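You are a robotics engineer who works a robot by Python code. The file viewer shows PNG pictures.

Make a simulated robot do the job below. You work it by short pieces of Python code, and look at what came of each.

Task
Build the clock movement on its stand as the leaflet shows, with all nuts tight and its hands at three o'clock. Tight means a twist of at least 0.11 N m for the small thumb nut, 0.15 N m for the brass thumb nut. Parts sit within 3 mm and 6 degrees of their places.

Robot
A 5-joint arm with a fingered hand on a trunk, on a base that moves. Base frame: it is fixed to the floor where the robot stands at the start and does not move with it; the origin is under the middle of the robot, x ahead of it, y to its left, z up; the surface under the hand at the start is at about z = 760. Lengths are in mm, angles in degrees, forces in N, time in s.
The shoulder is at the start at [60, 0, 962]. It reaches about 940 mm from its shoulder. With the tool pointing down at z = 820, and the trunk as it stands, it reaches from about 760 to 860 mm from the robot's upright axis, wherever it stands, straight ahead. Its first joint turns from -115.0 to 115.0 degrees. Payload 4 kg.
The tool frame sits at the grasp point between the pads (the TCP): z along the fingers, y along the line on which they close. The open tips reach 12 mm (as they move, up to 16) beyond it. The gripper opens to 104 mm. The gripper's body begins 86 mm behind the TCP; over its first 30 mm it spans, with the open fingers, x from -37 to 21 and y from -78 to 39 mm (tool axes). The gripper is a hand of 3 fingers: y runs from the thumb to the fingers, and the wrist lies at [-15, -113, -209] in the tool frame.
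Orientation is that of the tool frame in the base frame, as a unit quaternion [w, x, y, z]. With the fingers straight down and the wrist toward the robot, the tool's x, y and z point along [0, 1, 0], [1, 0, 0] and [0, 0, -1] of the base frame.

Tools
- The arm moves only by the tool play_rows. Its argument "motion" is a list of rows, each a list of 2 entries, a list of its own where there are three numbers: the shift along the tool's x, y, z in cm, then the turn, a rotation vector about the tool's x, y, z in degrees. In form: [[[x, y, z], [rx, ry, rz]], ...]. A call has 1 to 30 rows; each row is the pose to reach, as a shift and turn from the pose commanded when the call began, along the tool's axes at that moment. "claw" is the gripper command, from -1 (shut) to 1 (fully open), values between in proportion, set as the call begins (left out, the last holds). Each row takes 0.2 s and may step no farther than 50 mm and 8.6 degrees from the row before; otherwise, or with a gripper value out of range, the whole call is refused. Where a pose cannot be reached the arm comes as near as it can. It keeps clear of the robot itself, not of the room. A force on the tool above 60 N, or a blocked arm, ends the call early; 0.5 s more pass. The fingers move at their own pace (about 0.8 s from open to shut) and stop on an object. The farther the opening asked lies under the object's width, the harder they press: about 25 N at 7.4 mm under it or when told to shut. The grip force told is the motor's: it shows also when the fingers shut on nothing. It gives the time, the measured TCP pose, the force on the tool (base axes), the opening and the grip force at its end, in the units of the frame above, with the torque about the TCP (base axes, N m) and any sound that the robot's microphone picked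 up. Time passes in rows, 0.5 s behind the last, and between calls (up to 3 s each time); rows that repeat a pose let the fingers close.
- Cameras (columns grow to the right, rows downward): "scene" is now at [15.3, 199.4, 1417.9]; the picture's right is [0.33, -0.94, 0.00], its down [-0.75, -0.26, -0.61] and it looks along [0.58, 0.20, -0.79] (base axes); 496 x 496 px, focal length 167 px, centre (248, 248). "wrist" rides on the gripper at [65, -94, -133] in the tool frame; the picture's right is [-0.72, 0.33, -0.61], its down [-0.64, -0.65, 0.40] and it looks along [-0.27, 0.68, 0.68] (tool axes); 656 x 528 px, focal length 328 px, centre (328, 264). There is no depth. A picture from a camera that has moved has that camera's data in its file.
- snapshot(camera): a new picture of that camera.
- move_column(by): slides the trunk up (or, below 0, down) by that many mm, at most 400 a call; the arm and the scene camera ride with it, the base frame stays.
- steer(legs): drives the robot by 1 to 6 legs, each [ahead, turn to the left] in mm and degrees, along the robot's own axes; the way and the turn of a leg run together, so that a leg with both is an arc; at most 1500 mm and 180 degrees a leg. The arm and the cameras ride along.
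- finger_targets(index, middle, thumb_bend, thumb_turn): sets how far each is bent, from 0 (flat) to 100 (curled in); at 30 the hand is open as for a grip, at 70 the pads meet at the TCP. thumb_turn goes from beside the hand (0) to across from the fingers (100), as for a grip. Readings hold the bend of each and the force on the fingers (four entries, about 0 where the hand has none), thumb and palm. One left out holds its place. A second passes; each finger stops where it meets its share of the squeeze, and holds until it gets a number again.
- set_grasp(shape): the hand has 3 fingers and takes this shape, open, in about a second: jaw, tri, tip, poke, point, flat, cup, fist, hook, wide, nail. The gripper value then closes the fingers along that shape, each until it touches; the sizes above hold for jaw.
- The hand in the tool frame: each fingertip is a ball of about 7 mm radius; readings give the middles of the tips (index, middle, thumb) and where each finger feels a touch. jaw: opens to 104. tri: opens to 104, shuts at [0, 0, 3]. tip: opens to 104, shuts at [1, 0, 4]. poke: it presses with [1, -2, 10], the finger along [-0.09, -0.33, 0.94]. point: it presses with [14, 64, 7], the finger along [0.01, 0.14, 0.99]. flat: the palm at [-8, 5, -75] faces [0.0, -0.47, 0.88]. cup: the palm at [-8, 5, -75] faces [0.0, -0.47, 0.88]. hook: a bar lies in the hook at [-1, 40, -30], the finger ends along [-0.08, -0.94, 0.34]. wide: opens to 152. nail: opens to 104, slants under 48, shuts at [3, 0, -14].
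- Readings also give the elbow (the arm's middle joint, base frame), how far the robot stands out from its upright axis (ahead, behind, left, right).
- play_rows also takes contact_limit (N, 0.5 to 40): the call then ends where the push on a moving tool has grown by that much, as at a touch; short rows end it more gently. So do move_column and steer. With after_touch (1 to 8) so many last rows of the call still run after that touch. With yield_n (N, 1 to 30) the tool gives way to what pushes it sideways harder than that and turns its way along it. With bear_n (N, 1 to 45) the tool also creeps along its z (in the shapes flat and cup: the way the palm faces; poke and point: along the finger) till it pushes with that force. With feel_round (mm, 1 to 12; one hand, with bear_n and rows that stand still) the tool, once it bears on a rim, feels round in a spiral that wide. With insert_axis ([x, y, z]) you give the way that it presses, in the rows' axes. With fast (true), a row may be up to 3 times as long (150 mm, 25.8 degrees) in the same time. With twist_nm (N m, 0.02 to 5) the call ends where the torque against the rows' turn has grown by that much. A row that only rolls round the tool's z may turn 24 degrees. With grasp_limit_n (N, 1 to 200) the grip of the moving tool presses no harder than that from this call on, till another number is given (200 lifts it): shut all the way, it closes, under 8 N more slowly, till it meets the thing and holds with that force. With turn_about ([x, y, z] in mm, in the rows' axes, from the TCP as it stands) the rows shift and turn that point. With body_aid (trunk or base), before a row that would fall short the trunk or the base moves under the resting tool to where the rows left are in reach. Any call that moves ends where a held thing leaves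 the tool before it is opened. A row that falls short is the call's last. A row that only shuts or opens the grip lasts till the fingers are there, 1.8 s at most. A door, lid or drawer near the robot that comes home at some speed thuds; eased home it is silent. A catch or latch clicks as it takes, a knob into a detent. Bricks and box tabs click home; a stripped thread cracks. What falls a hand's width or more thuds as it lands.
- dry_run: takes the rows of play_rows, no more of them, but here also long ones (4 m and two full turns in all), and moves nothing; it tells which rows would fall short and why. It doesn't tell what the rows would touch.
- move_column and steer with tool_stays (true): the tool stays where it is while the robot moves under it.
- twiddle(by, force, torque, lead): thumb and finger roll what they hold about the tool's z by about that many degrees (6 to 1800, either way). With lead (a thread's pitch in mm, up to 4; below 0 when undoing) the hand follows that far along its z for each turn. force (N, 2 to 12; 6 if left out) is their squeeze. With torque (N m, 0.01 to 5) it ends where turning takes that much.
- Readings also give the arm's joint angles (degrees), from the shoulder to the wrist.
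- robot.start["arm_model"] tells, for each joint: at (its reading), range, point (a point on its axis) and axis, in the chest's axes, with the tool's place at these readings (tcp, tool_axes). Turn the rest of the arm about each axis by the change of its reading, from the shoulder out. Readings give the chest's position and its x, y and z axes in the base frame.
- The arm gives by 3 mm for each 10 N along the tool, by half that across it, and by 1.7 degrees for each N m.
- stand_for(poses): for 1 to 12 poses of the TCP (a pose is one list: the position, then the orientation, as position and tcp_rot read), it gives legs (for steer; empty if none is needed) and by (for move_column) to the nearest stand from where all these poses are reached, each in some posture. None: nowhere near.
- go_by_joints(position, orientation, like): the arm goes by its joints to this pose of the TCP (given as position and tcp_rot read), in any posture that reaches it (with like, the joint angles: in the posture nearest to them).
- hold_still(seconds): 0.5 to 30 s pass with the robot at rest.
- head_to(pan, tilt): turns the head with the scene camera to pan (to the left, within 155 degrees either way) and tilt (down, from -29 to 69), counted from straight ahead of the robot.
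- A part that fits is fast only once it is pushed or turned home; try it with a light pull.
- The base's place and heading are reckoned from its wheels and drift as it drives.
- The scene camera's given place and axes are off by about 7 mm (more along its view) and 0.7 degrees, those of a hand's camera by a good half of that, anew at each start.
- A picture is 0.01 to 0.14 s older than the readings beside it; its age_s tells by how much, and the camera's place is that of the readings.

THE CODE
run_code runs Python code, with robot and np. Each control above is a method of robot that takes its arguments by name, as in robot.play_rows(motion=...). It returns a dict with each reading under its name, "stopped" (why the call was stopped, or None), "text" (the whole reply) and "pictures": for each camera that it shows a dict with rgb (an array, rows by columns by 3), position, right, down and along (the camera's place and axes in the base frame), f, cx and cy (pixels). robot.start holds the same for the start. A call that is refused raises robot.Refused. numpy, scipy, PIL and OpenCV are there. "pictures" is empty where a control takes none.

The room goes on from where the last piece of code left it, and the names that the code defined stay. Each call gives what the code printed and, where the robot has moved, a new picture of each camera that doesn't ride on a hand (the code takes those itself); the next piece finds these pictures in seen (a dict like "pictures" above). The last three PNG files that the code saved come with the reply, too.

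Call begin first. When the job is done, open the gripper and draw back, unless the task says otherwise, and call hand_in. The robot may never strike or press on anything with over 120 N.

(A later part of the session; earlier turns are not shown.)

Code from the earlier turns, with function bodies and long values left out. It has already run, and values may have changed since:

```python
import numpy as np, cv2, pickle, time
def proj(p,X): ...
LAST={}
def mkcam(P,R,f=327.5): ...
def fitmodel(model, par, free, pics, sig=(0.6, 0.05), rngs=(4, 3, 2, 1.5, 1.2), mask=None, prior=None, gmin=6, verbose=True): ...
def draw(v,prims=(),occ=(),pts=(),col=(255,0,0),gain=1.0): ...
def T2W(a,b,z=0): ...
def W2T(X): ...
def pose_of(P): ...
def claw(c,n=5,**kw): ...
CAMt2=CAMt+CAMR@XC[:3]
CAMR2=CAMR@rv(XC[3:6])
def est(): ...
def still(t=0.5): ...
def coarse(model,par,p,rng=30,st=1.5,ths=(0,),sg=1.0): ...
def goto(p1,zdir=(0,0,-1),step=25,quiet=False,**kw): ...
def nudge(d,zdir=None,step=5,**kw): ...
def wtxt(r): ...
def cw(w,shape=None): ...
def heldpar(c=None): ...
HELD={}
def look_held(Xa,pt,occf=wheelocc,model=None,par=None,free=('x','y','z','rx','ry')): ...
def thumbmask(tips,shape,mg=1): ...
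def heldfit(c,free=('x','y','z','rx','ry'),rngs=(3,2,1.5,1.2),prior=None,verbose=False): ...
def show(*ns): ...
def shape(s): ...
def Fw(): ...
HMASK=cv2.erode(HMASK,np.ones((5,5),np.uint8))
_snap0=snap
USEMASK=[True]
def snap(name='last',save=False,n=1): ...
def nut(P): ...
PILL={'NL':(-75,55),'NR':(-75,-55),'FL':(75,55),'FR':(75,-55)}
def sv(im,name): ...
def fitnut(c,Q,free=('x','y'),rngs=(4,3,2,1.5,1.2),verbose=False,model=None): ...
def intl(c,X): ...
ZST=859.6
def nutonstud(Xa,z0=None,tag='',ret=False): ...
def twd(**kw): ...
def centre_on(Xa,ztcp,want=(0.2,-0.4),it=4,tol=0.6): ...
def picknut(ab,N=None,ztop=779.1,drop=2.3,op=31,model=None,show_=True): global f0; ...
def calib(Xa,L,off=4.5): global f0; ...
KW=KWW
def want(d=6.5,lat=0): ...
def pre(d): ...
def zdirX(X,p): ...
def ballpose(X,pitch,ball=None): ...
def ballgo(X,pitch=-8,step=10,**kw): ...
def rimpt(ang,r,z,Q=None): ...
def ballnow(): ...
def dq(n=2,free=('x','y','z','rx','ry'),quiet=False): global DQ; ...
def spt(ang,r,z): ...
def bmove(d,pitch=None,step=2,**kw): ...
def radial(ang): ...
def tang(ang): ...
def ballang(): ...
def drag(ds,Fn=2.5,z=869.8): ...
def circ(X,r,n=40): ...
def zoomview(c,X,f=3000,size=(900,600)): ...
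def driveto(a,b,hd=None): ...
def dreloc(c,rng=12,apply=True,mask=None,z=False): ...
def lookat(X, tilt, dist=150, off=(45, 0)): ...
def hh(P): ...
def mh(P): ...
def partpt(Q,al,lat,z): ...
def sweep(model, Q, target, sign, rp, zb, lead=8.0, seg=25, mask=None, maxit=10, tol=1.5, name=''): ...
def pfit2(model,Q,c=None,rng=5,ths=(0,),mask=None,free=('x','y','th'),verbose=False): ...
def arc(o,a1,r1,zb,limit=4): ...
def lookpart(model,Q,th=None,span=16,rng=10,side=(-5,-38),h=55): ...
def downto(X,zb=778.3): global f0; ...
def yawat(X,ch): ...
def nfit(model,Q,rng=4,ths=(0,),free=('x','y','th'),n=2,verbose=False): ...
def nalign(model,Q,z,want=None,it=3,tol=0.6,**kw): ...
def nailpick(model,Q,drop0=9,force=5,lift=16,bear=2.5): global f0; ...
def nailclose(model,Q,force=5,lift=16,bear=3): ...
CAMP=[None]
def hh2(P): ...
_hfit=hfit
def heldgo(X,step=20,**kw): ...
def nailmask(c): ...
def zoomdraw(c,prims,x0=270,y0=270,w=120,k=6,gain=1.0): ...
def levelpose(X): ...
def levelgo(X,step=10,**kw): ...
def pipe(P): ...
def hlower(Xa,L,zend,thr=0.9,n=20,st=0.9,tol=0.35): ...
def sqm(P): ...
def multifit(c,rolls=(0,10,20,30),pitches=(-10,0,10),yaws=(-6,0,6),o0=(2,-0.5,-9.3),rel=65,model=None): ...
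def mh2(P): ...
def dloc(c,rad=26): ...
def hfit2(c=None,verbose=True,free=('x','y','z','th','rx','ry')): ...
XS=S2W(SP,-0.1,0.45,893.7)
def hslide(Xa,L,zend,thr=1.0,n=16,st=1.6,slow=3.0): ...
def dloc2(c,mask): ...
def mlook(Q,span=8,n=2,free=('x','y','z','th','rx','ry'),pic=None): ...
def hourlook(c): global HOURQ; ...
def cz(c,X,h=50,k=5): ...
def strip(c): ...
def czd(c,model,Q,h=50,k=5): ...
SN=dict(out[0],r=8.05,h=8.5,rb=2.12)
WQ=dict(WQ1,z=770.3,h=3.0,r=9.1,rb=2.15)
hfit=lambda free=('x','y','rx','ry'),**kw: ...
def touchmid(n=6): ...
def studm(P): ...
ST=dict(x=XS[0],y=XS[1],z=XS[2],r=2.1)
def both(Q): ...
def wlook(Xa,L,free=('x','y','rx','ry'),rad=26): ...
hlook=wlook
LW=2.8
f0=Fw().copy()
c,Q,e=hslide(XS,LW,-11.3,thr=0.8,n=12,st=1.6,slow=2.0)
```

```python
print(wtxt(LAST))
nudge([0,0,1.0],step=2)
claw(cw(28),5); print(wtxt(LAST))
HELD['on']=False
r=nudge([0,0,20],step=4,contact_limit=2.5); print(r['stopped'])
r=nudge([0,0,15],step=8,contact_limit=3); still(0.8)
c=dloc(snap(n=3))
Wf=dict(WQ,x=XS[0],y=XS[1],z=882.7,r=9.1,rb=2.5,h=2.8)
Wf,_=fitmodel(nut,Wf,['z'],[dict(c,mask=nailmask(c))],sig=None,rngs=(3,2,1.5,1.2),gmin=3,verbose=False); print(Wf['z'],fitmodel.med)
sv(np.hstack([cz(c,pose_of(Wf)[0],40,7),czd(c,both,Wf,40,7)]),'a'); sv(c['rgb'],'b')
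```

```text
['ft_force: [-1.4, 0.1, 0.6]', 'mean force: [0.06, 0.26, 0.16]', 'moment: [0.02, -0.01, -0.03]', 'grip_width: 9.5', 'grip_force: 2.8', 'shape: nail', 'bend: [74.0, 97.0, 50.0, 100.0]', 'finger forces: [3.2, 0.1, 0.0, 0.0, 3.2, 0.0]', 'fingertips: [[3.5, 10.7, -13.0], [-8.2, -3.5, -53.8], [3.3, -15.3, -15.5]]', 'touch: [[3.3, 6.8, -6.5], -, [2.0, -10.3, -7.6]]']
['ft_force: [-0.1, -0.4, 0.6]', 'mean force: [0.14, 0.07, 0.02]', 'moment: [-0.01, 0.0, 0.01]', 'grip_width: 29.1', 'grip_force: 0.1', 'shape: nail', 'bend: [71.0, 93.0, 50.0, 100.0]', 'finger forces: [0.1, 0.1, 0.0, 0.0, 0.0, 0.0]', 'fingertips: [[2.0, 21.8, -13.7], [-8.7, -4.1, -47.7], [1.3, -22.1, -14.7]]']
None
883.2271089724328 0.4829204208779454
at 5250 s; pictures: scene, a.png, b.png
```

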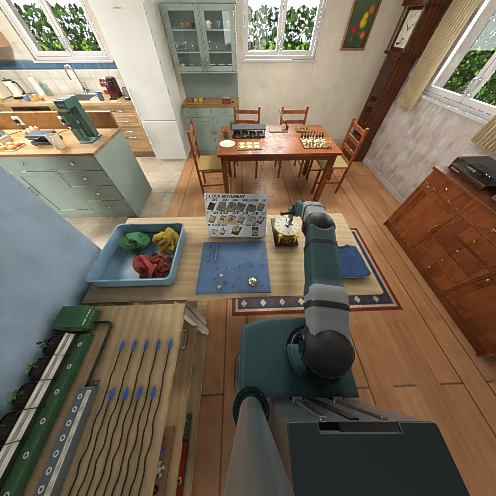

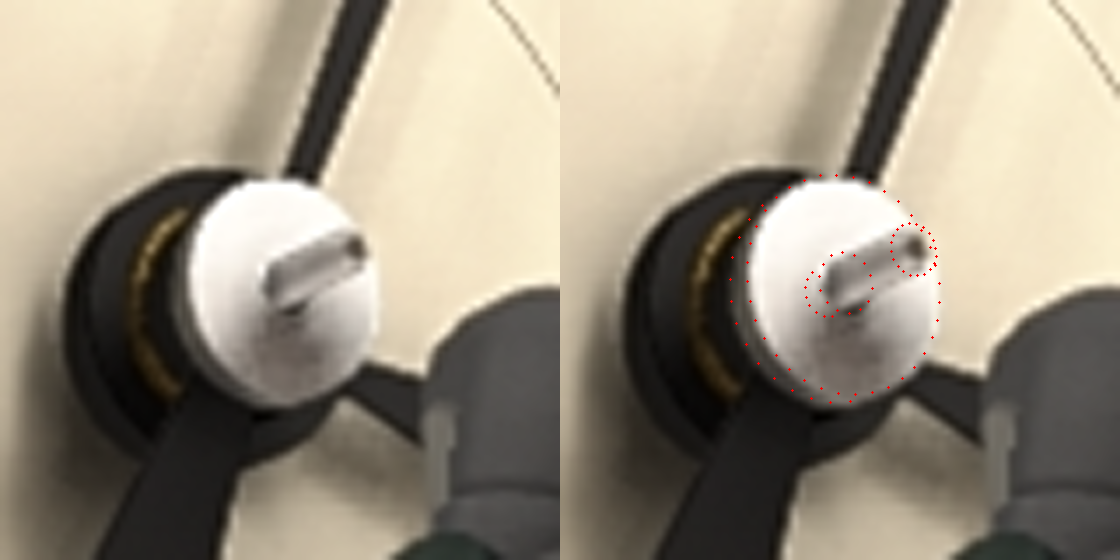

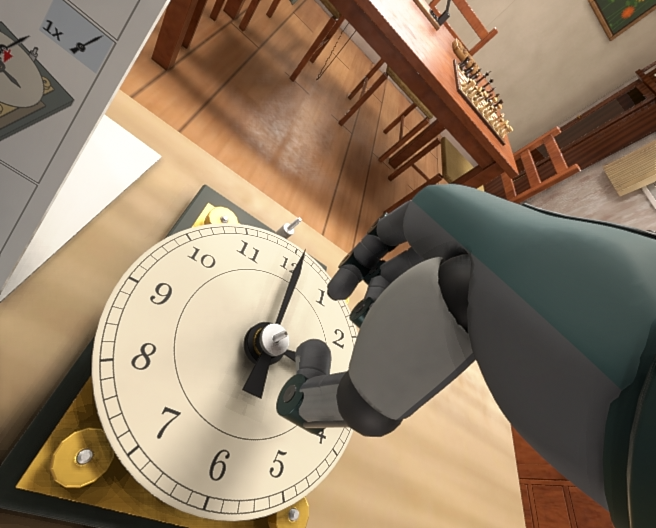

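```python
for n in ['heldfit','centre','thumbmask','nutocc','locate','claw','cw','shape','still','Fw','Mz','mlook','hourlook']:
    try:
        print('#####',n); show(n)
    except Exception as e: print(n,'ERR',e)
print(KW, CAMt2, ZST, PILL, HMASK.shape)
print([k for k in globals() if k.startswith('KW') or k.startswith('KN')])
```

```text
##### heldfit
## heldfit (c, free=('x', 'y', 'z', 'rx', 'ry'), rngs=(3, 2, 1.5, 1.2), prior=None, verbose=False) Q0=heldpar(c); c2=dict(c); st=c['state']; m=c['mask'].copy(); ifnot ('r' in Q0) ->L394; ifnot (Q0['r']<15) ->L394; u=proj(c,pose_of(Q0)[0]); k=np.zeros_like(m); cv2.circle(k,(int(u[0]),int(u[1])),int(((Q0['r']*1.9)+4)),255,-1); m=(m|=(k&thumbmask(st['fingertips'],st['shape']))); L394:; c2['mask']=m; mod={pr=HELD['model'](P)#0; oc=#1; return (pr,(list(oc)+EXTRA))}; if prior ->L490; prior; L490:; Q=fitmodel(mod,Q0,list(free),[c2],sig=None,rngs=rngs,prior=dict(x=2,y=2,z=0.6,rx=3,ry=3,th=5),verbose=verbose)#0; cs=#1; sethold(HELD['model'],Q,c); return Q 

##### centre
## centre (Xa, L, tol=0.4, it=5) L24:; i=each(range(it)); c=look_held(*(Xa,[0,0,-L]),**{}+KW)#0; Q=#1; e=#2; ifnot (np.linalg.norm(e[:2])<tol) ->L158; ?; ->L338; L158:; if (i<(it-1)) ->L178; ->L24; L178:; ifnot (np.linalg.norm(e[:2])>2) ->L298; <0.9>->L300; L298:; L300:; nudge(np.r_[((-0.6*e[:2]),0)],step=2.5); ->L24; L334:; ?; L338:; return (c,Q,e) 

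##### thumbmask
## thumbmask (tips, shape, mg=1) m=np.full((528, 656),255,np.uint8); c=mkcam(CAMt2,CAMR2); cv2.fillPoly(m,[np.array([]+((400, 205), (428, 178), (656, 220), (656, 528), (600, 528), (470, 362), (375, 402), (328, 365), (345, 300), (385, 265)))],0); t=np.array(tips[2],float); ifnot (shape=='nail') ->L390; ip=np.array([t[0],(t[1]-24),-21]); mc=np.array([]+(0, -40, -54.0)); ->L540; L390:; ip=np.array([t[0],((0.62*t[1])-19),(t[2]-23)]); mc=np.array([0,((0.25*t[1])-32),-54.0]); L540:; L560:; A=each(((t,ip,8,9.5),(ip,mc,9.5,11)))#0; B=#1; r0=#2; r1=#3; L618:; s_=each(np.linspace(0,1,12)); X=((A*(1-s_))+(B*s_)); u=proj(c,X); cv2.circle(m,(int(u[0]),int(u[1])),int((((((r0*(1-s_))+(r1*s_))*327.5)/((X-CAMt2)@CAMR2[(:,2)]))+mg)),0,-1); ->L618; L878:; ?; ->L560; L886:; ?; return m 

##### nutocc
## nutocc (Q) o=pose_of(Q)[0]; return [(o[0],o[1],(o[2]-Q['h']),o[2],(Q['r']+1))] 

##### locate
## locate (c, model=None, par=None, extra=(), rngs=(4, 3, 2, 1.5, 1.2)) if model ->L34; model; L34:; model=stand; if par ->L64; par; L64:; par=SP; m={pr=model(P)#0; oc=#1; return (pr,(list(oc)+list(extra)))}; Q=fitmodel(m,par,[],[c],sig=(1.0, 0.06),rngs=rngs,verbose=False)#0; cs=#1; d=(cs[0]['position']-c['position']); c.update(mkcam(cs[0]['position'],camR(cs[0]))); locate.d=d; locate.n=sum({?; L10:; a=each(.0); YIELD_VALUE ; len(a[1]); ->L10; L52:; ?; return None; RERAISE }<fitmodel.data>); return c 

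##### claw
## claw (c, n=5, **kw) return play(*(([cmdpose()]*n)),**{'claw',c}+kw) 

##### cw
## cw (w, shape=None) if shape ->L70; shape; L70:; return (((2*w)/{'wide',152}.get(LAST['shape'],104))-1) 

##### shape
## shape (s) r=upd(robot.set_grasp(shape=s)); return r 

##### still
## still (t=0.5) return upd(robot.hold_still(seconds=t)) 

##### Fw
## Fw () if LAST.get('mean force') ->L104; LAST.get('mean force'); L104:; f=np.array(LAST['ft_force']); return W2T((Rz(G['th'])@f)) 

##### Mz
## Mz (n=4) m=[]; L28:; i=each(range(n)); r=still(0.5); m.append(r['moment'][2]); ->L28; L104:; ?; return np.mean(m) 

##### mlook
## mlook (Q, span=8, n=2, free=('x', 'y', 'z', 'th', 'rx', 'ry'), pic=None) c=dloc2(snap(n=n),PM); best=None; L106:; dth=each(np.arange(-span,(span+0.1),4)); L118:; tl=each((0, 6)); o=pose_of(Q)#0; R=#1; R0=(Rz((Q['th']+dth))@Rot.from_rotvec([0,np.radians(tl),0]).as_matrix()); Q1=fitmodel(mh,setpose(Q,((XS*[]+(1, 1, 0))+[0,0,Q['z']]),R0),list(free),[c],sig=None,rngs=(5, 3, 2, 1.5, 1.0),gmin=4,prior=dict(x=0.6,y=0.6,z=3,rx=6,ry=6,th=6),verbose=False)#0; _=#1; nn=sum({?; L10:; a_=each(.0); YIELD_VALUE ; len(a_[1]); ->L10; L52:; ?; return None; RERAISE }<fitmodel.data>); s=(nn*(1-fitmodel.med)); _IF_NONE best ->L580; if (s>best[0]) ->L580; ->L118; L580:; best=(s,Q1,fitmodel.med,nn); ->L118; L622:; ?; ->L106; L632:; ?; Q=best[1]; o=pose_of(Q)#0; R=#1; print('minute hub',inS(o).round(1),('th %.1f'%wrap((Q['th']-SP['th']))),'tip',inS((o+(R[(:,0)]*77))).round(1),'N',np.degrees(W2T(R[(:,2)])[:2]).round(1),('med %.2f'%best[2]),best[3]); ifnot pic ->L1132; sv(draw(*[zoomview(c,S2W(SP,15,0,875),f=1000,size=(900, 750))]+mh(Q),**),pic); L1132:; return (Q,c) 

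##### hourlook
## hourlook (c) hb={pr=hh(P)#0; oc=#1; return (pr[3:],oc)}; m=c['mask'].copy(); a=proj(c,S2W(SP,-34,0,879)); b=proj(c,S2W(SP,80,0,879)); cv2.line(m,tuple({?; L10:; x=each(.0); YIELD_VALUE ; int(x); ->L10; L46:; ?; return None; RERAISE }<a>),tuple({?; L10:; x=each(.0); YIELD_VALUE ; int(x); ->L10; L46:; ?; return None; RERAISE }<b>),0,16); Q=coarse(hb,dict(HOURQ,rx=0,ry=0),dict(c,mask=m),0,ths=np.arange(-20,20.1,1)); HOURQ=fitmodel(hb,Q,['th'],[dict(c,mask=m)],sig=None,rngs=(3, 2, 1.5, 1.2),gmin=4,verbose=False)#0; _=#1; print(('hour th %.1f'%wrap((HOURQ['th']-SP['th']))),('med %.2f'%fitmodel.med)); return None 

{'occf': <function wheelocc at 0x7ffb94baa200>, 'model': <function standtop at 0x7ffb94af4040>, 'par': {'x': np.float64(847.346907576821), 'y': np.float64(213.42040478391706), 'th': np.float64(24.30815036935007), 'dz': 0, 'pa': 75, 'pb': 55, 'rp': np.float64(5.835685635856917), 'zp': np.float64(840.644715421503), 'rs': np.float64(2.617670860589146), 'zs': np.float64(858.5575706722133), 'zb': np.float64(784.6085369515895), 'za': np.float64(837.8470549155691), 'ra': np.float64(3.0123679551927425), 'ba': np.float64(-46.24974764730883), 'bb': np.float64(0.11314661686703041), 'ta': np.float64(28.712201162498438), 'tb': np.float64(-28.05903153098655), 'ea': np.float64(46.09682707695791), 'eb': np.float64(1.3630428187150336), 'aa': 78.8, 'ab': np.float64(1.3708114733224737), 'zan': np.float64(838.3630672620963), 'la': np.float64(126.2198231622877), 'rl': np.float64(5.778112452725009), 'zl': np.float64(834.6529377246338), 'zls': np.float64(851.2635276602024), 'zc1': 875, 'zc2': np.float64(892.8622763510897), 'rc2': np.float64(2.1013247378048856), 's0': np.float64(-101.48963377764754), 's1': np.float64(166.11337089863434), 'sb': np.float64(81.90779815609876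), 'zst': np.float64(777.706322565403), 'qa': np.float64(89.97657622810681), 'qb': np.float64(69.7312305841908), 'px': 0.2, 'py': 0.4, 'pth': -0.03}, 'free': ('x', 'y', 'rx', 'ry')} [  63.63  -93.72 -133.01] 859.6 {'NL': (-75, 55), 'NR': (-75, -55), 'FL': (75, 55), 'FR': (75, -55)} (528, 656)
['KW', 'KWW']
at 5250 s; pictures: none, as the robot has not moved
```

```python
goto(np.r_[est()[0][:2],945],step=12,quiet=True)
r=goto(T2W(640,60,930),step=30,quiet=True); print(r['stopped'])
shape('tip'); claw(cw(26),4,grasp_limit_n=5)
USEMASK[0]=True
Xn=pose_of(SN)[0]
r=goto(np.r_[Xn[:2],880],step=30,quiet=True); print(r['stopped'])
r=goto(np.r_[Xn[:2],819],step=15,quiet=True,contact_limit=4); print(r['stopped'])
still(0.6)
c=snap(n=2)
Q=coarse(nut,dict(SN,z=779.0),c,6,ths=(0,)); Q=fitnut(c,Q); print(W2T(pose_of(Q)[0]),intl(c,pose_of(Q)[0]),fitmodel.med)
SN=Q
im=draw(c,nut(Q)[0]); im[c['mask']==0]//=2
sv(im,'a')
```

```text
None
None
None
[536.87 290.65 779.  ] [ 0.3   0.8  41.22] 0.12526099723952536
at 5264 s; pictures: scene, a.png
```

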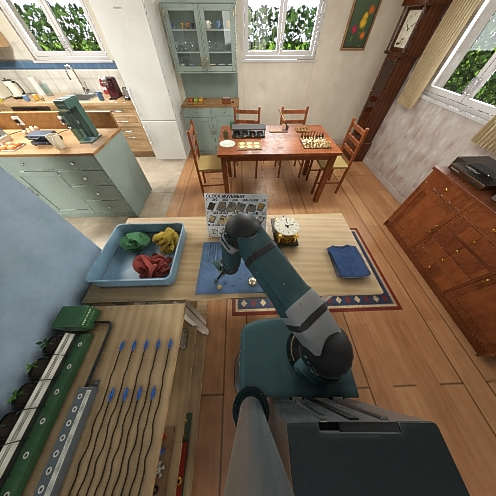

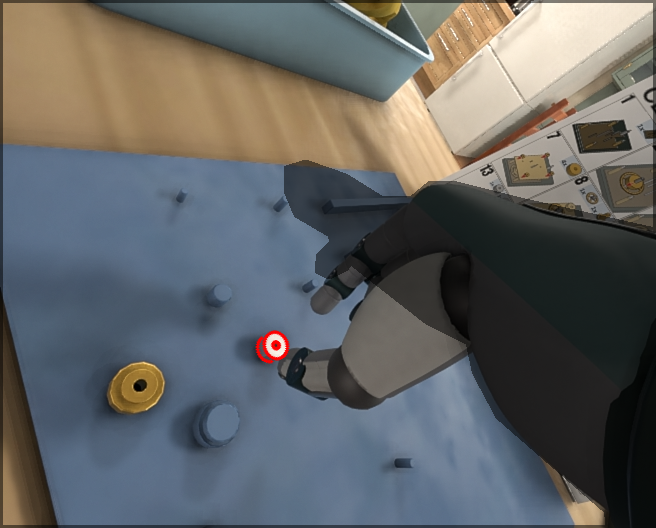

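```python
def tipmask():
    m=thumbmask(LAST['fingertips'],LAST['shape'])
    cc=mkcam(CAMt2,CAMR2); t=np.array(LAST['fingertips'][0],float)
    for A,B,r0,r1 in ((t,t+[0,12,-22],7.8,9),(t+[0,12,-22],np.array([2,45,-60.]),9,12)):
        for s in np.linspace(0,1,10):
            X=A*(1-s)+B*s; uu=proj(cc,X)
            cv2.circle(m,(int(uu[0]),int(uu[1])),int((r0*(1-s)+r1*s)*327.5/((X-CAMt2)@CAMR2[:,2])+1),0,-1)
    m[:3]=0;m[-3:]=0;m[:,:3]=0;m[:,-3:]=0
    return m
def snap(name='last',save=False,n=1):
    p=_snap0(name,save,n)
    if USEMASK[0]: p['mask']=tipmask()
    return p
ab=W2T(pose_of(SN)[0])[:2]
Q,c=picknut(ab,N=SN,ztop=779.0,drop=2.3,op=25)
im=c['rgb'].copy(); im[c['mask']==0]//=2
sv(np.hstack([cz(c,pose_of(Q)[0],40,7),czd(dict(c,rgb=im),nut,Q,40,7)]),'a')
```

```text
in tool [-1.23 -0.45 40.79] n 52 med 0.09
  in tool [ 0.73  0.46 13.11] n 54 med 0.11
  in tool [ 0.75  0.43 13.11] n 54 med 0.11
touch True 781.4951694525548 [-0.34 -0.19  1.74] [[2.7, 21.3, 11.8], None, [3.9, -24.0, 12.3]]
  in tool [-0.   -1.02  2.81] [-0.5  0.1  1. ]
['ft_force: [0.1, -1.1, 0.4]', 'mean force: [-0.2, -0.3, 0.15]', 'moment: [0.04, -0.02, 0.0]', 'grip_width: 9.9', 'grip_force: 2.6', 'shape: tip', 'bend: [64.0, 97.0, 66.0, 100.0]', 'finger forces: [4.6, 0.1, 0.0, 0.1, 3.7, 0.0]', 'fingertips: [[0.8, 12.0, 4.5], [-8.2, -4.5, -53.0], [0.7, -13.6, 3.6]]', 'touch: [[1.5, 9.4, 6.1], -, [-0.4, -6.8, 3.4]]']
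touch mid [0.18 0.36 3.51] 9.9
n 39 med 0.10 x=377.67(0.08) y=482.92(0.09) rx=-1.78(1.58) ry=0.76(0.98)
[-0.1   1.72  2.96] [ 0.01  0.03 -1.  ]
at 5283 s; pictures: scene, a.png
```

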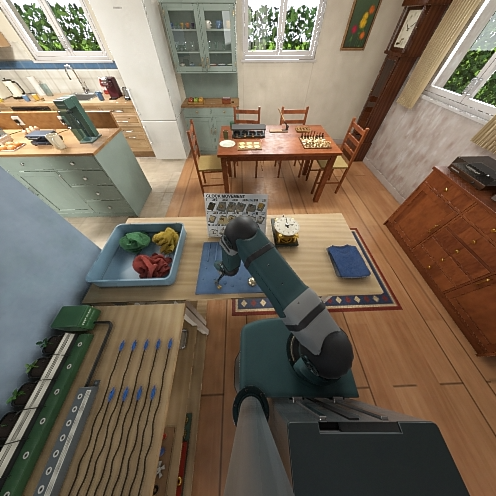

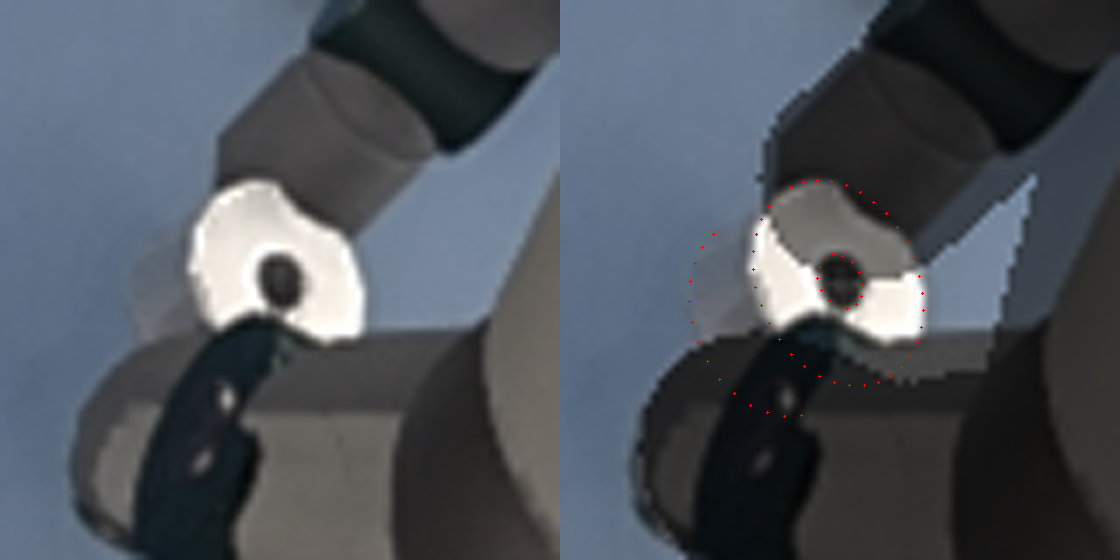

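```python
HELD['on']=True
goto(np.r_[est()[0][:2],945],step=15,quiet=True); still(0.5)
c=snap(n=2); Q=heldfit(c,('x','y','rx','ry')); print(HELD['o'].round(2),HELD['R'][:,2].round(3),wtxt(LAST))
r=goto(T2W(660,40,945),step=25,quiet=True); print(r['stopped'])
r=heldgo(XS+[0,0,48],step=25); print(r['stopped'])
still(0.5)
LS=11.6
def nloc(c):
    m=c['mask'].copy(); m0=c['mask']
    if HELD.get('on'):
        p=proj(c,pose_of(heldpar(c))[0]); cv2.circle(m,(int(p[0]),int(p[1])),30,0,-1)
    dloc2(c,m); c['mask']=m0
    return c
def nlook(Xa,L,free=('x','y','rx','ry')):
    c=nloc(snap(n=2))
    Q=heldfit(c,free)
    o,R=pose_of(Q); e=o-R[:,2]*L-Xa
    print(' off',W2T(e).round(2),'tilt',np.degrees(W2T(R[:,2])[:2]).round(1),'held',HELD['o'].round(1),'F',(Fw()-f0).round(1),'med %.2f'%fitmodel.med,dloc.n,dloc.d.round(1))
    return c,Q,e
f0=Fw().copy()
c,Q,e=nlook(XS,LS)
r=nudge(np.r_[-e[:2],-(e[2]-10)],step=5,contact_limit=2.5); print(r['stopped']); still(0.8)
c,Q,e=nlook(XS,LS)
def bothn(Q): return nut(Q)[0]+studm(ST)[0],[]
sv(np.hstack([cz(c,pose_of(Q)[0]-[0,0,10],50,6),czd(c,bothn,Q,50,6)]),'a')
```

```text
[-0.12  1.74  2.96] [ 0.02  0.04 -1.  ] ['ft_force: [-0.5, -0.2, 0.0]', 'mean force: [-0.01, -0.11, -0.52]', 'moment: [-0.02, 0.02, 0.01]', 'grip_width: 9.9', 'grip_force: 2.8', 'shape: tip', 'bend: [64.0, 97.0, 66.0, 100.0]', 'finger forces: [3.5, 0.1, 0.1, 0.1, 3.5, 0.1]', 'fingertips: [[0.8, 12.0, 4.5], [-8.2, -4.5, -53.0], [0.7, -13.6, 3.6]]', 'touch: [[0.2, 7.5, 4.0], -, [-0.4, -6.8, 3.1]]']
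None
None
 off [-0.32 -1.05 36.65] tilt [ 3.3 -0.9] held [-0.2  1.9  3. ] F [0. 0. 0.] med 0.18 139 [ 0.2 -0.5 -0.7]
None
 off [ 0.25 -0.48  9.35] tilt [ 3.9 -1.3] held [-0.3  1.8  3. ] F [ 0.  -0.  -0.3] med 0.24 136 [ 0.2 -0.  -0.6]
at 5294 s; pictures: scene, a.png
```

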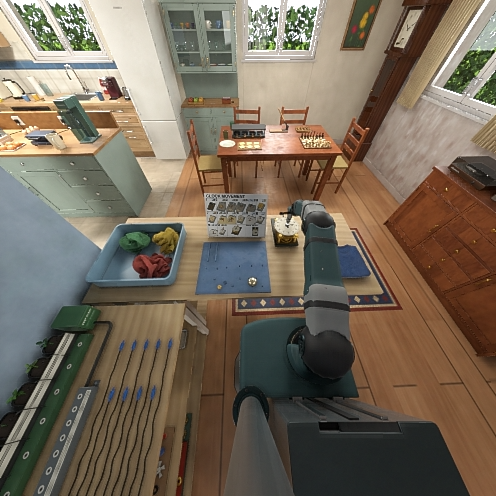

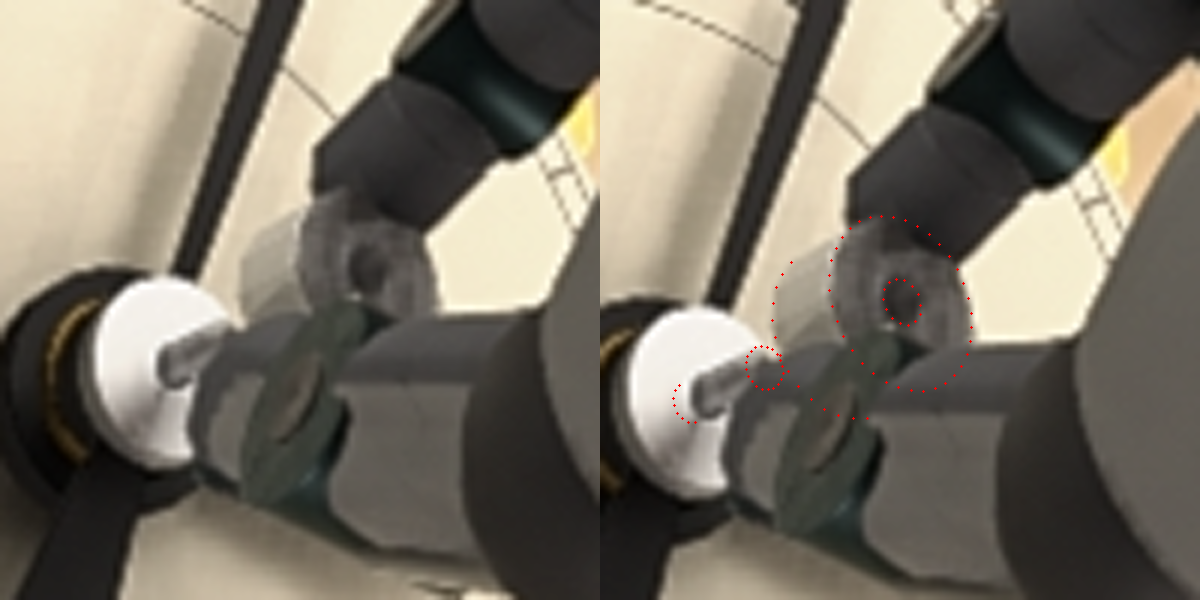

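```python
look_held_old=look_held
def look_held(Xa,pt,**kw):
    still(0.5)
    return nlook(Xa,-pt[2])
calib(XS,LS,off=3.6)
c,Q,e=nlook(XS,LS)
sv(np.hstack([cz(c,pose_of(Q)[0],50,6),czd(c,bothn,Q,50,6)]),'a')
```

```text
off [-0.63 -1.05  4.76] tilt [ 3.4 -1.4] held [-0.4  1.8  3. ] F [ 0.2 -0.1 -0.1] med 0.27 137 [ 0.5 -0.9 -1. ]
 off [-1.75  0.18  4.7 ] tilt [ 4.  -2.2] held [-0.4  1.8  3. ] F [-0.  -0.  -0.2] med 0.18 136 [-0.3 -0.  -0.9]
 off [0.03 0.18 3.54] tilt [ 4.2 -2.4] held [-0.4  1.8  3. ] F [-0.2 -0.2 -0.3] med 0.21 135 [ 1.1 -1.   0. ]
 off [-0.05  0.11  3.61] tilt [ 4.4 -2.2] held [-0.4  1.8  3. ] F [-0.4 -0.1 -0.2] med 0.19 135 [ 0.9 -1.1 -0.5]
   F [-0.38 -0.1  -0.24]
 off [0.1  0.21 2.45] tilt [ 3.9 -2.4] held [-0.4  1.8  3. ] F [ 0.2 -0.  -0.8] med 0.27 134 [-0.2 -1.2 -0.7]
   F [ 0.22 -0.02 -0.79]
 off [ 0.1  -0.82  1.29] tilt [ 4.1 -1.9] held [-0.4  1.7  3. ] F [ 0.2 -0.1 -0.2] med 0.18 134 [-0.3 -0.5 -0.6]
   F [ 0.22 -0.07 -0.25]
 off [ 0.29 -0.63  0.82] tilt [ 3.9 -2.2] held [-0.4  1.8  3. ] F [ 0.1 -0.1 -0.6] med 0.23 134 [-0.3 -0.4 -0.6]
   F [ 0.11 -0.05 -0.56]
 off [0.59 0.6  0.42] tilt [ 3.5 -2.9] held [-0.4  1.8  3. ] F [ 0.2  0.2 -0.1] med 0.18 133 [ 0.6 -0.4  0.1]
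   F [ 0.18  0.17 -0.06]
 off [-0.05 -0.24 -0.65] tilt [ 2.5 -3.4] held [-0.4  1.9  3. ] F [ 0.2 -0.1 -0.3] med 0.27 136 [ 0.2 -0.5 -0.4]
   F [ 0.24 -0.09 -0.29]
 off [ 0.13 -0.16 -0.66] tilt [ 1.8 -3.8] held [-0.4  2.   3. ] F [ 0.2 -0.1 -0.2] med 0.24 136 [ 0.2 -0.4 -0.4]
   F [ 0.2  -0.07 -0.2 ]
 off [ 0.31 -0.23 -1.21] tilt [ 2.5 -0.7] held [-0.7  2.3  3. ] F [-0.  -0.7  0.6] med 0.17 135 [-0.4 -0.1 -0.1]
   F [-0.03 -0.68  0.65]
 off [ 0.55 -0.69 -1.71] tilt [ 3.2 -2.4] held [-1.4  2.7  3. ] F [0.3 0.  2.3] med 0.22 134 [-0.3  0.  -0.2]
   F [0.34 0.03 2.26]
contact at -1.7143890705399372 0.481161834036274 -1.2092673721396068 -> -1.2332272365036632
 off [-0.39 -0.85 -1.06] tilt [ 3.7 -4.3] held [-1.4  1.9  3. ] F [-0.1  0.2  0.9] med 0.39 135 [-0.7 -0.2 -1. ]
slid up -0.6114227780030381
[-0.76  1.02  1.73]
 off [ 2.57 -0.3   0.19] tilt [ 3.  -5.8] held [-0.7  1.   1.7] F [-0.1  0.2  0.9] med 0.32 135 [-0.7 -0.2 -1. ]
at 5313 s; pictures: scene, a.png
```

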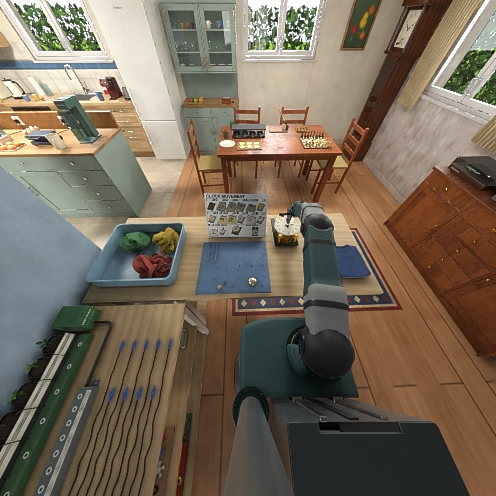

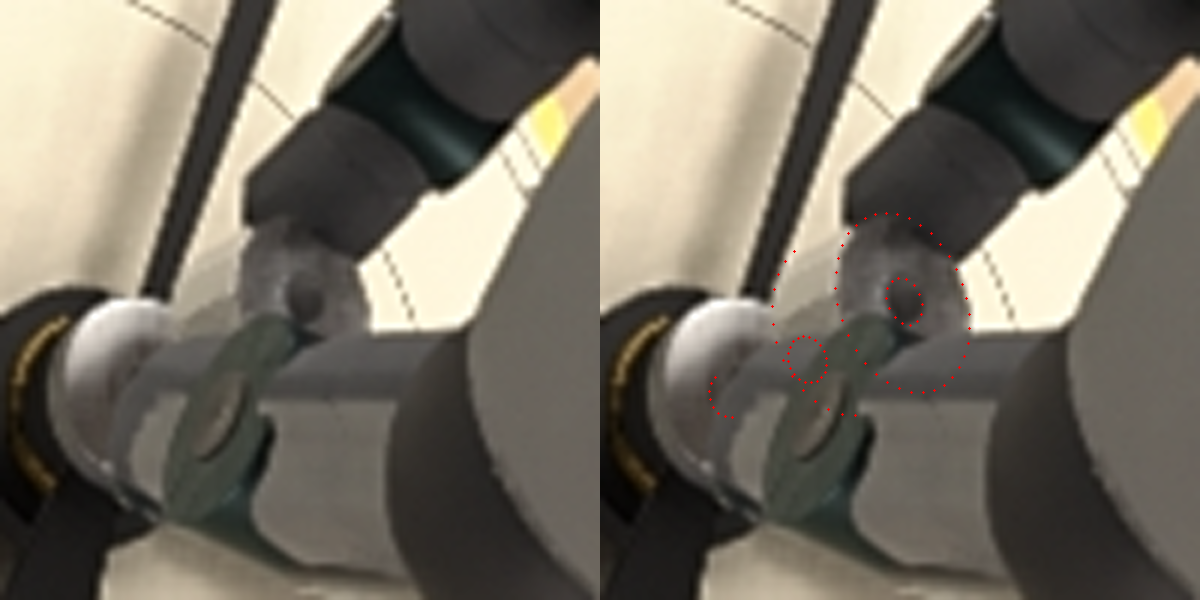

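```python
nudge([0,0,4.5],step=2); still(0.8)
c,Q,e=nlook(XS,LS)
tm=touchmid(8); print(tm.round(1),tm.mean(0).round(2),wtxt(LAST))
c=nloc(snap(n=6)); Q=heldfit(c,('x','y','rx','ry'),verbose=True); print(HELD['o'],HELD['R'][:,2])
g=lambda im,k=1.0:np.clip(255*(im/255.)**0.7*k,0,255).astype(np.uint8)
sv(np.hstack([g(cz(c,pose_of(Q)[0],35,8)),g(czd(c,bothn,Q,35,8))]),'a')
```

```text
off [ 2.34 -0.95  4.66] tilt [ 3.1 -3.1] held [-1.   0.6  1.7] F [-0.1 -0.2 -0.6] med 0.28 136 [0.3 0.  0.1]
[[-0.   8.   3.9]
 [-1.2 -7.   3.7]] [-0.59  0.51  3.78] ['ft_force: [0.6, -0.2, 0.2]', 'mean force: [-0.54, 0.36, -0.3]', 'moment: [-0.01, 0.0, -0.01]', 'grip_width: 7.6', 'grip_force: 3.4', 'shape: tip', 'bend: [64.0, 97.0, 67.0, 100.0]', 'finger forces: [3.4, 0.0, 0.1, 0.1, 3.2, 0.0]', 'fingertips: [[0.3, 12.8, 3.4], [-8.0, -3.8, -53.1], [0.7, -12.8, 4.1]]', 'touch: [[-0.2, 7.5, 3.5], -, [-0.9, -7.3, 3.6]]']
n 35 med 0.14 x=849.95(0.11) y=213.75(0.09) rx=0.70(1.30) ry=3.90(1.36)
[-0.65  0.18  1.73] [-0.03  0.06 -1.  ]
at 5318 s; pictures: scene, a.png
```

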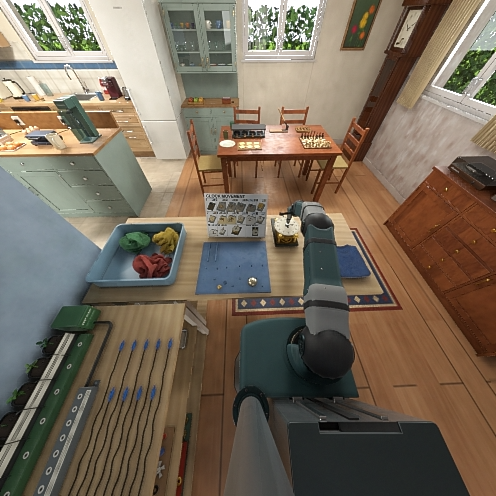

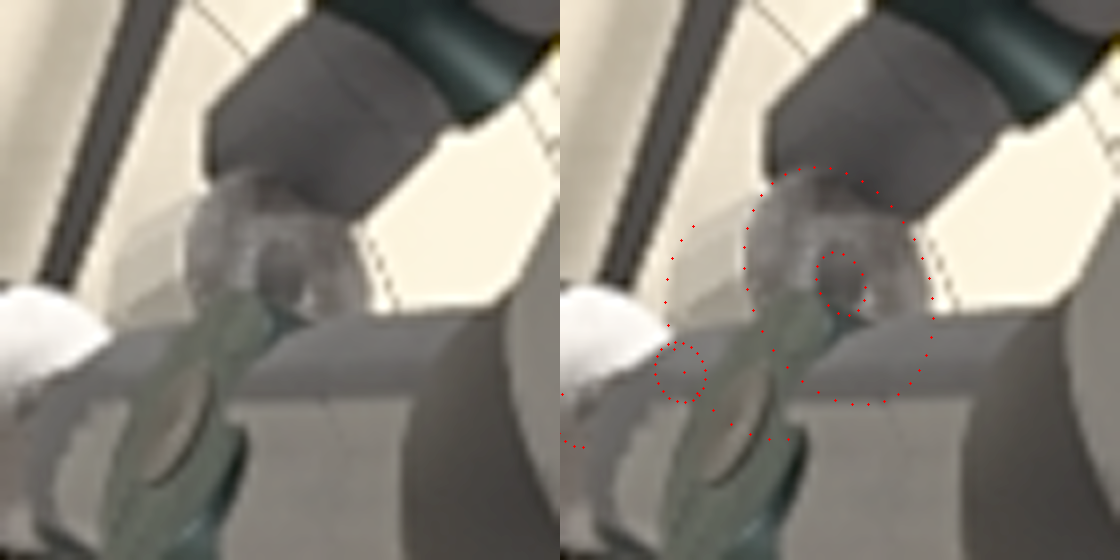

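```python
still(0.8); f0=Fw().copy()
for i in range(5):
    c,Q,e=nlook(XS,LS)
    if np.linalg.norm(e[:2])<0.5 and i>0: break
    nudge(np.r_[-0.7*e[:2],-0.5*(e[2]-2.5)],step=2); still(0.6)
f0=Fw().copy()
hlook=nlook
c,Q,e=hlower(XS,LS,-3.0,thr=0.8,n=16,st=0.8,tol=0.5)
sv(np.hstack([g(cz(c,pose_of(Q)[0],35,8)),g(czd(c,bothn,Q,35,8))]),'a')
```

```text
off [ 1.91 -0.74  4.66] tilt [ 3.6 -2.2] held [-0.6  0.2  1.7] F [0. 0. 0.] med 0.14 136 [0.3 0.  0.1]
 off [ 0.41 -0.58  3.52] tilt [ 4.4 -2.5] held [-1.5  0.9  1.7] F [ 0.5 -0.1 -0. ] med 0.24 136 [-0.1 -0.5 -0.1]
 off [-0.09  0.39  3.05] tilt [ 3.9 -3.2] held [-0.8  0.7  1.7] F [ 0.2 -0.   0.2] med 0.27 136 [ 0.  -0.5  0.2]
 off [0.08 0.53 3.04] tilt [ 3.1 -3.7] held [-0.8  0.7  1.7] F [0. 0. 0.] med 0.26 136 [ 0.  -0.5  0.2]
 off [0.35 0.7  3.08] tilt [ 1.7 -4.4] held [-0.7  0.7  1.7] F [-0.  -0.1 -0.2] med 0.24 136 [ 0.  -0.5  0.3]
 off [-0.12  0.93  2.96] tilt [ 0.4 -5.2] held [-0.7  0.8  1.7] F [-0.   0.2 -0.2] med 0.29 135 [ 0.2 -0.4 -0.4]
 off [0.17 0.23 1.43] tilt [-0.7 -5.9] held [-0.6  0.8  1.7] F [0.3 0.2 0.1] med 0.29 135 [ 0.2  0.1 -0.5]
 off [-0.02  0.12  0.36] tilt [ 0.1 -5.5] held [-0.8  0.7  1.7] F [ 0.4 -0.   0. ] med 0.19 135 [ 0.3 -0.2 -0.2]
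 off [0.15 0.14 0.39] tilt [-0.3 -5.6] held [-0.7  0.8  1.7] F [0.4 0.2 0. ] med 0.23 135 [ 0.3 -0.2 -0.1]
 off [0.28 0.23 0.39] tilt [-0.9 -5.9] held [-0.7  0.8  1.7] F [ 0.1 -0.  -0.2] med 0.23 135 [ 0.3 -0.2 -0.1]
 off [-0.26 -0.91 -0.33] tilt [ 1.7 -7.6] held [-1.3  0.8  1.7] F [ 0.3 -0.2  0.6] med 0.34 135 [ 0.4 -0.1  0.1]
 off [-0.15  0.07 -1.14] tilt [ 1.3 -7.4] held [-1.4  0.6  1.7] F [0.5 0.4 0. ] med 0.21 134 [ 0.4 -1.1 -0.1]
 off [-0.27  0.13 -2.34] tilt [ 1.7 -4.7] held [-0.9  0.4  1.7] F [ 0.2 -0.3 -0.3] med 0.24 135 [ 0.2 -0.5 -0.3]
 off [-0.28 -0.2  -3.4 ] tilt [ 2.4 -6.8] held [-0.9  0.4  1.7] F [0.3 0.4 0.3] med 0.40 135 [ 0.4 -0.4 -0.3]
at 5332 s; pictures: scene, a.png
```

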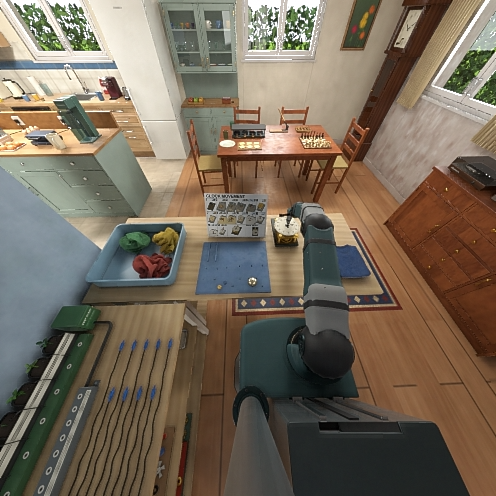

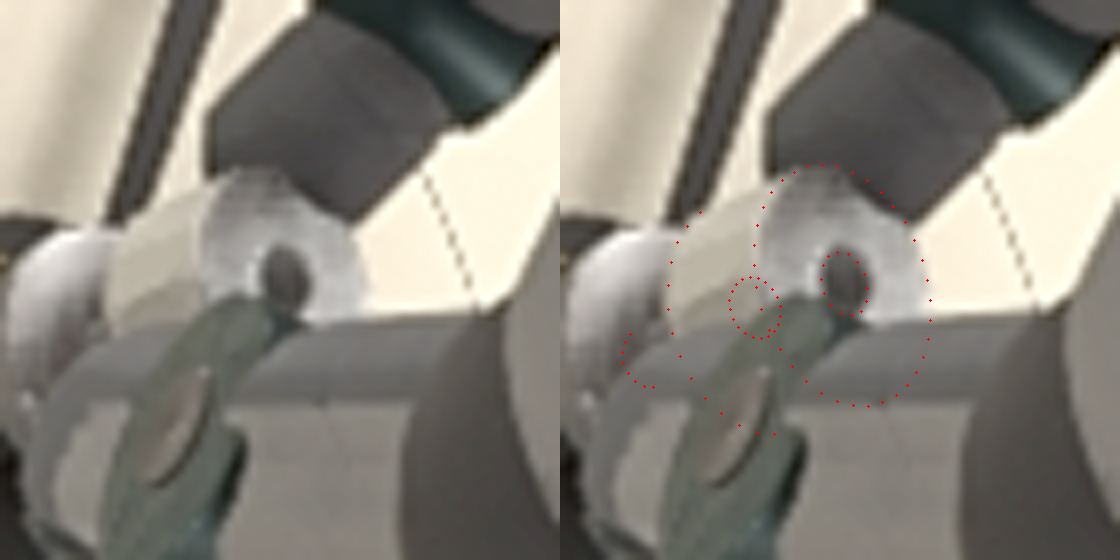

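```python
c,Q,e=hslide(XS,LS,-10.5,thr=1.1,n=12,st=1.0,slow=3.0)
print(wtxt(LAST))
sv(np.hstack([g(cz(c,pose_of(Q)[0],35,8)),g(czd(c,bothn,Q,35,8))]),'a')
```

```text
off [-0.33 -0.06 -3.37] tilt [ 2.5 -7.8] held [-1.   0.3  1.7] F [0.3 0.4 0.3] med 0.44 135 [ 0.4 -0.4 -0.3]
 off [ 0.14  0.18 -4.14] tilt [ 3.2 -6.2] held [-0.8  0.3  1.7] F [0.5 0.5 0.2] med 0.27 135 [ 0.2 -0.2 -0.3]
 off [ 0.37 -0.14 -5.18] tilt [ 4.1 -7.8] held [-1.7  0.8  1.7] F [0.2 0.3 0.4] med 0.24 134 [ 0.4 -0.3  0.2]
 off [ 0.18  0.06 -5.19] tilt [ 4.5 -8.5] held [-1.6  0.7  1.7] F [ 0.1 -0.2  0.4] med 0.31 134 [ 0.5 -0.4  0.2]
 off [-0.14  0.42 -6.9 ] tilt [ 3.6 -5.6] held [-1.   0.2  1.7] F [-0.7  0.9 -0.1] med 0.21 134 [ 0.5 -0.7 -0.4]
 off [-0.54  0.41 -8.08] tilt [ 2.6 -2.6] held [-0.8 -0.4  1.7] F [-0.6  0.9 -0.3] med 0.24 134 [-0.  -0.4 -0.6]
 off [ 0.11 -0.17 -8.9 ] tilt [ 3.1 -1.8] held [-0.9  0.3  1.7] F [0.  1.7 1.4] med 0.26 134 [ 0.2 -0.6 -0.3]
 off [ 0.2  -0.23 -9.1 ] tilt [ 3.5 -2.2] held [-1.   0.6  1.7] F [-0.   0.7  1.8] med 0.25 134 [ 0.2 -0.6 -0.5]
['ft_force: [-0.4, 1.4, 1.9]', 'mean force: [-0.45, 0.51, 1.71]', 'moment: [0.01, 0.01, 0.01]', 'grip_width: 9.3', 'grip_force: 2.7', 'shape: tip', 'bend: [65.0, 98.0, 67.0, 100.0]', 'finger forces: [4.5, 0.1, 0.0, 0.0, 4.7, 0.1]', 'fingertips: [[1.9, 12.1, 3.4], [-7.8, -3.0, -55.3], [1.4, -12.5, 2.4]]', 'touch: [[-0.1, 7.3, 3.8], -, [-1.1, -8.2, 3.1]]']
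at 5339 s; pictures: scene, a.png
```

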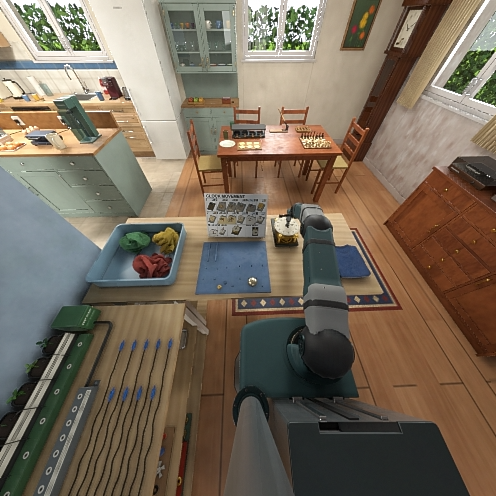

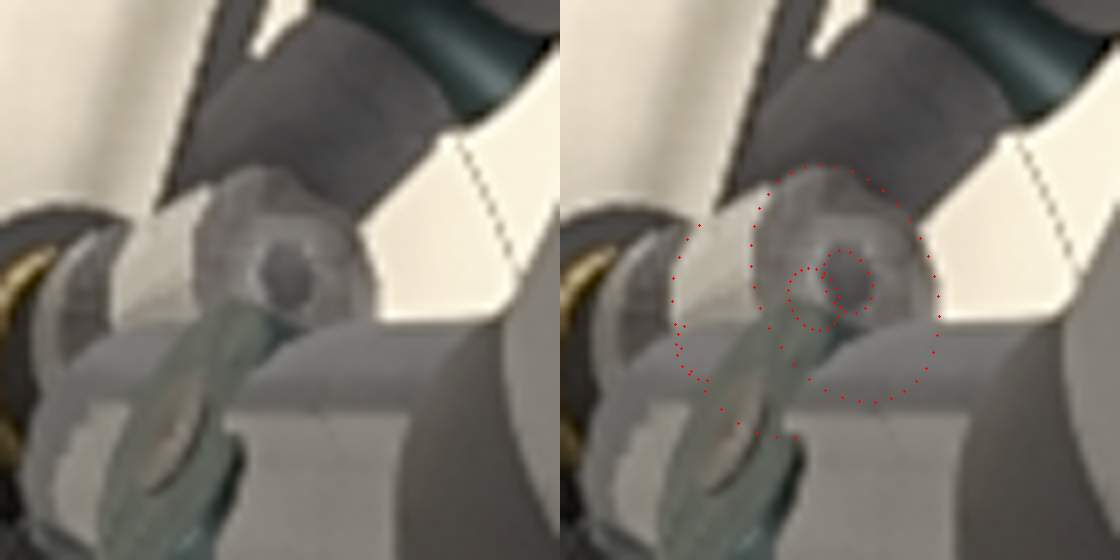

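```python
nudge([0,0,0.6],step=2)
claw(cw(24),5); HELD['on']=False; still(0.6)
nutonstud_old=nutonstud
NCUR=dict(SN,rx=0,ry=0,th=0)
def nutonstud(Xa,z0=None,tag=''):
    c=snap(n=2); zt=z0 or nutonstud.z
    Q=dict(NCUR,x=Xa[0],y=Xa[1],z=zt)
    m=c['mask'].copy(); m0=c['mask']; p=proj(c,pose_of(Q)[0]); cv2.circle(m,(int(p[0]),int(p[1])),34,0,-1)
    dloc2(c,m); c['mask']=m0
    Q=fitnut(c,Q,free=('z',),rngs=(3,2,1.5,1.2)); Q2=fitnut(c,Q,free=('x','y'),rngs=(1.5,1.2))
    nutonstud.z=Q['z']; o=intl(c,pose_of(Q)[0])
    print(tag,'nut top %.2f'%Q['z'],'resid',W2T(pose_of(Q2)[0]-pose_of(Q)[0])[:2].round(2),'in tool',o.round(2),'med %.2f'%fitmodel.med,'F',Fw().round(1))
    return c,Q,o
nutonstud.z=896.4
c,Q,o=nutonstud(XS)
c,Q,o=nutonstud(XS)
sv(np.hstack([g(cz(c,pose_of(Q)[0],35,8)),g(czd(c,bothn,Q,35,8))]),'a'); sv(c['rgb'],'b')
```

```text
nut top 897.18 resid [0.08 0.03] in tool [-0.62 -0.43  0.85] med 0.26 F [ 0.2 -0.1  0.1]
 nut top 897.18 resid [0.08 0.03] in tool [-0.62 -0.43  0.85] med 0.25 F [ 0.2 -0.1  0.1]
at 5342 s; pictures: scene, a.png, b.png
```

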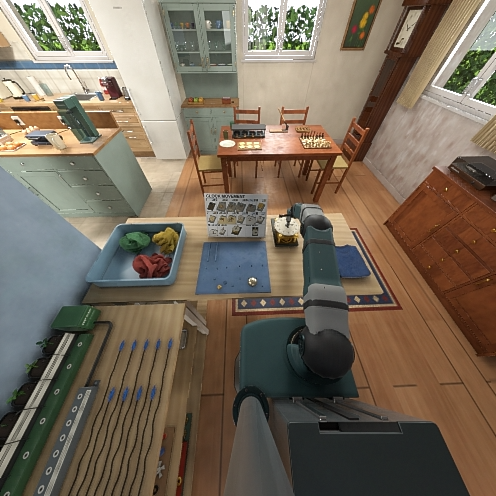

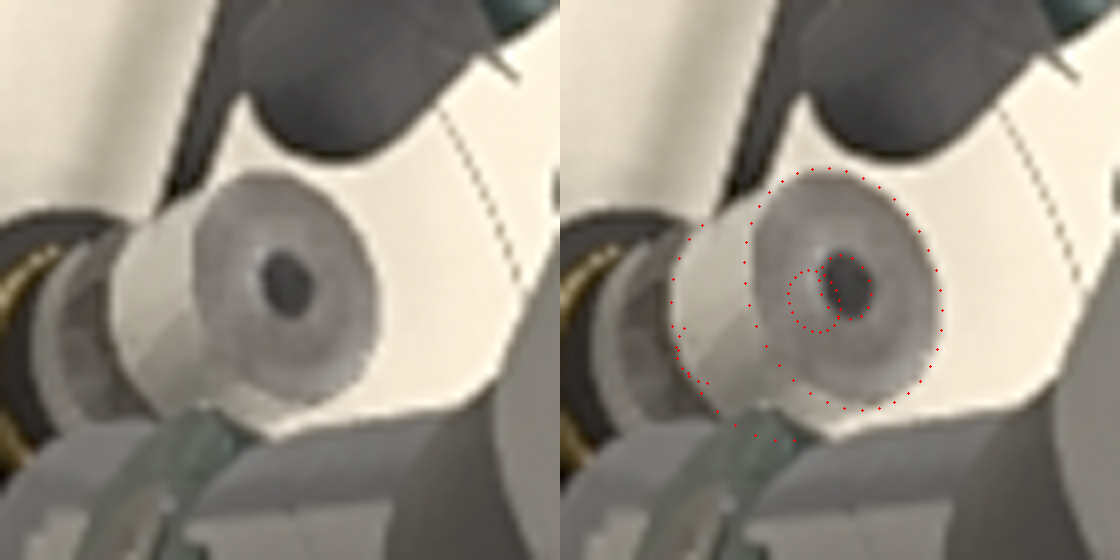

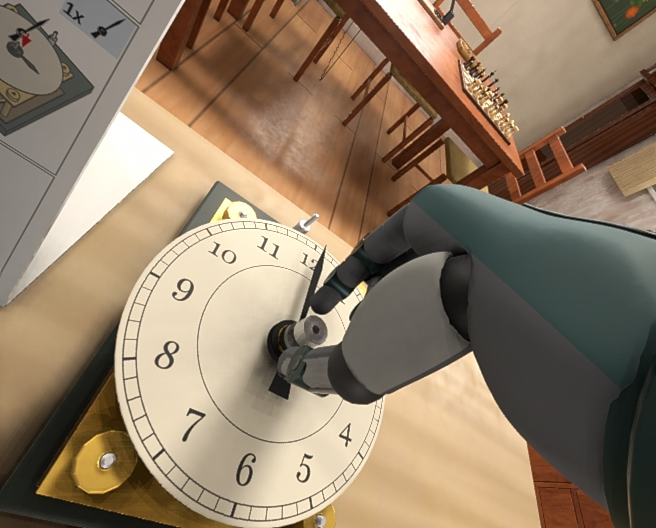

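```python
NCUR['r']=7.85
c,Q,o=centre_on(XS,897.2+2.1)
r=twd(by=360,force=6,lead=0.7); print(r['text'][:900])
still(0.5)
c,Q,o=nutonstud(XS)
sv(np.hstack([g(cz(c,pose_of(Q)[0],35,8)),g(czd(c,bothn,Q,35,8))]),'a'); sv(c['rgb'],'b')
```

```text
nut top 897.33 resid [0.03 0.04] in tool [-0.61 -0.43  0.7 ] med 0.15 F [-0.3 -0.3  0. ]
 nut top 897.43 resid [0.08 0.09] in tool [ 0.37 -0.54  2.52] med 0.18 F [-0.  -0.3  0.2]
 nut top 897.42 resid [0.08 0.09] in tool [ 0.35 -0.52  2.55] med 0.19 F [-0.1  0.2  0. ]
 nut top 897.42 resid [0.08 0.09] in tool [ 0.34 -0.52  2.54] med 0.17 F [ 0.2  0.3 -0.3]
twiddle {'by': 360, 'force': 6, 'lead': 0.7} -> ['ft_force: [-0.1, 0.4, -0.4]', 'moment: [0.01, 0.0, 0.0]', 'grip_width: 18.2', 'fingers rolled: 357.0', 'strokes: 9'] t 20.9
clock: 5366.4
position: [923.2, 371.1, 897.8]
tcp_rot: [-0.001, 0.601, 0.799, -0.003]
ft_force: [-0.1, 0.4, -0.4]
mean force: [-0.54, 0.5, -0.1]
moment: [0.01, 0.0, 0.0]
grip_width: 18.2
grip_force: 0.1
shape: tip
bend: [63.0, 94.0, 65.0, 100.0]
finger forces: [0.0, 0.1, 0.0, 0.0, 0.0, 0.0]
fingertips: [[4.5, 15.9, 3.8], [-8.8, -2.6, -48.8], [-4.4, -17.4, 3.4]]
joint angles: [7.7, 76.7, 0.0, 49.4, 0.0, 17.3, 0.0]
elbow: [526.5, 240.8, 1287.8]
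trunk travel left (down, up): [-760.0, 230.0]
robot x, y, heading: [144.7, 124.0, 23.9]
stands out: [859.0, 286.0, 326.0, 326.0]
chest position: [142.2, 121.7, 1246.7]
chest axes: [[0.9151, 0.4032, -0.0001], [-0.4032, 0.9151, -0.0001], [0.0, 0.0001, 1.0]]
head pan, tilt: [0.1, 55.0]
fingers rolled: 357.0
strokes: 9
 nut top 896.38 resid [0.15 0.06] in tool [ 0.08 -0.21  2.49] med 0.21 F [-0.   0.3  0. ]
at 5367 s; pictures: scene, a.png, b.png
```

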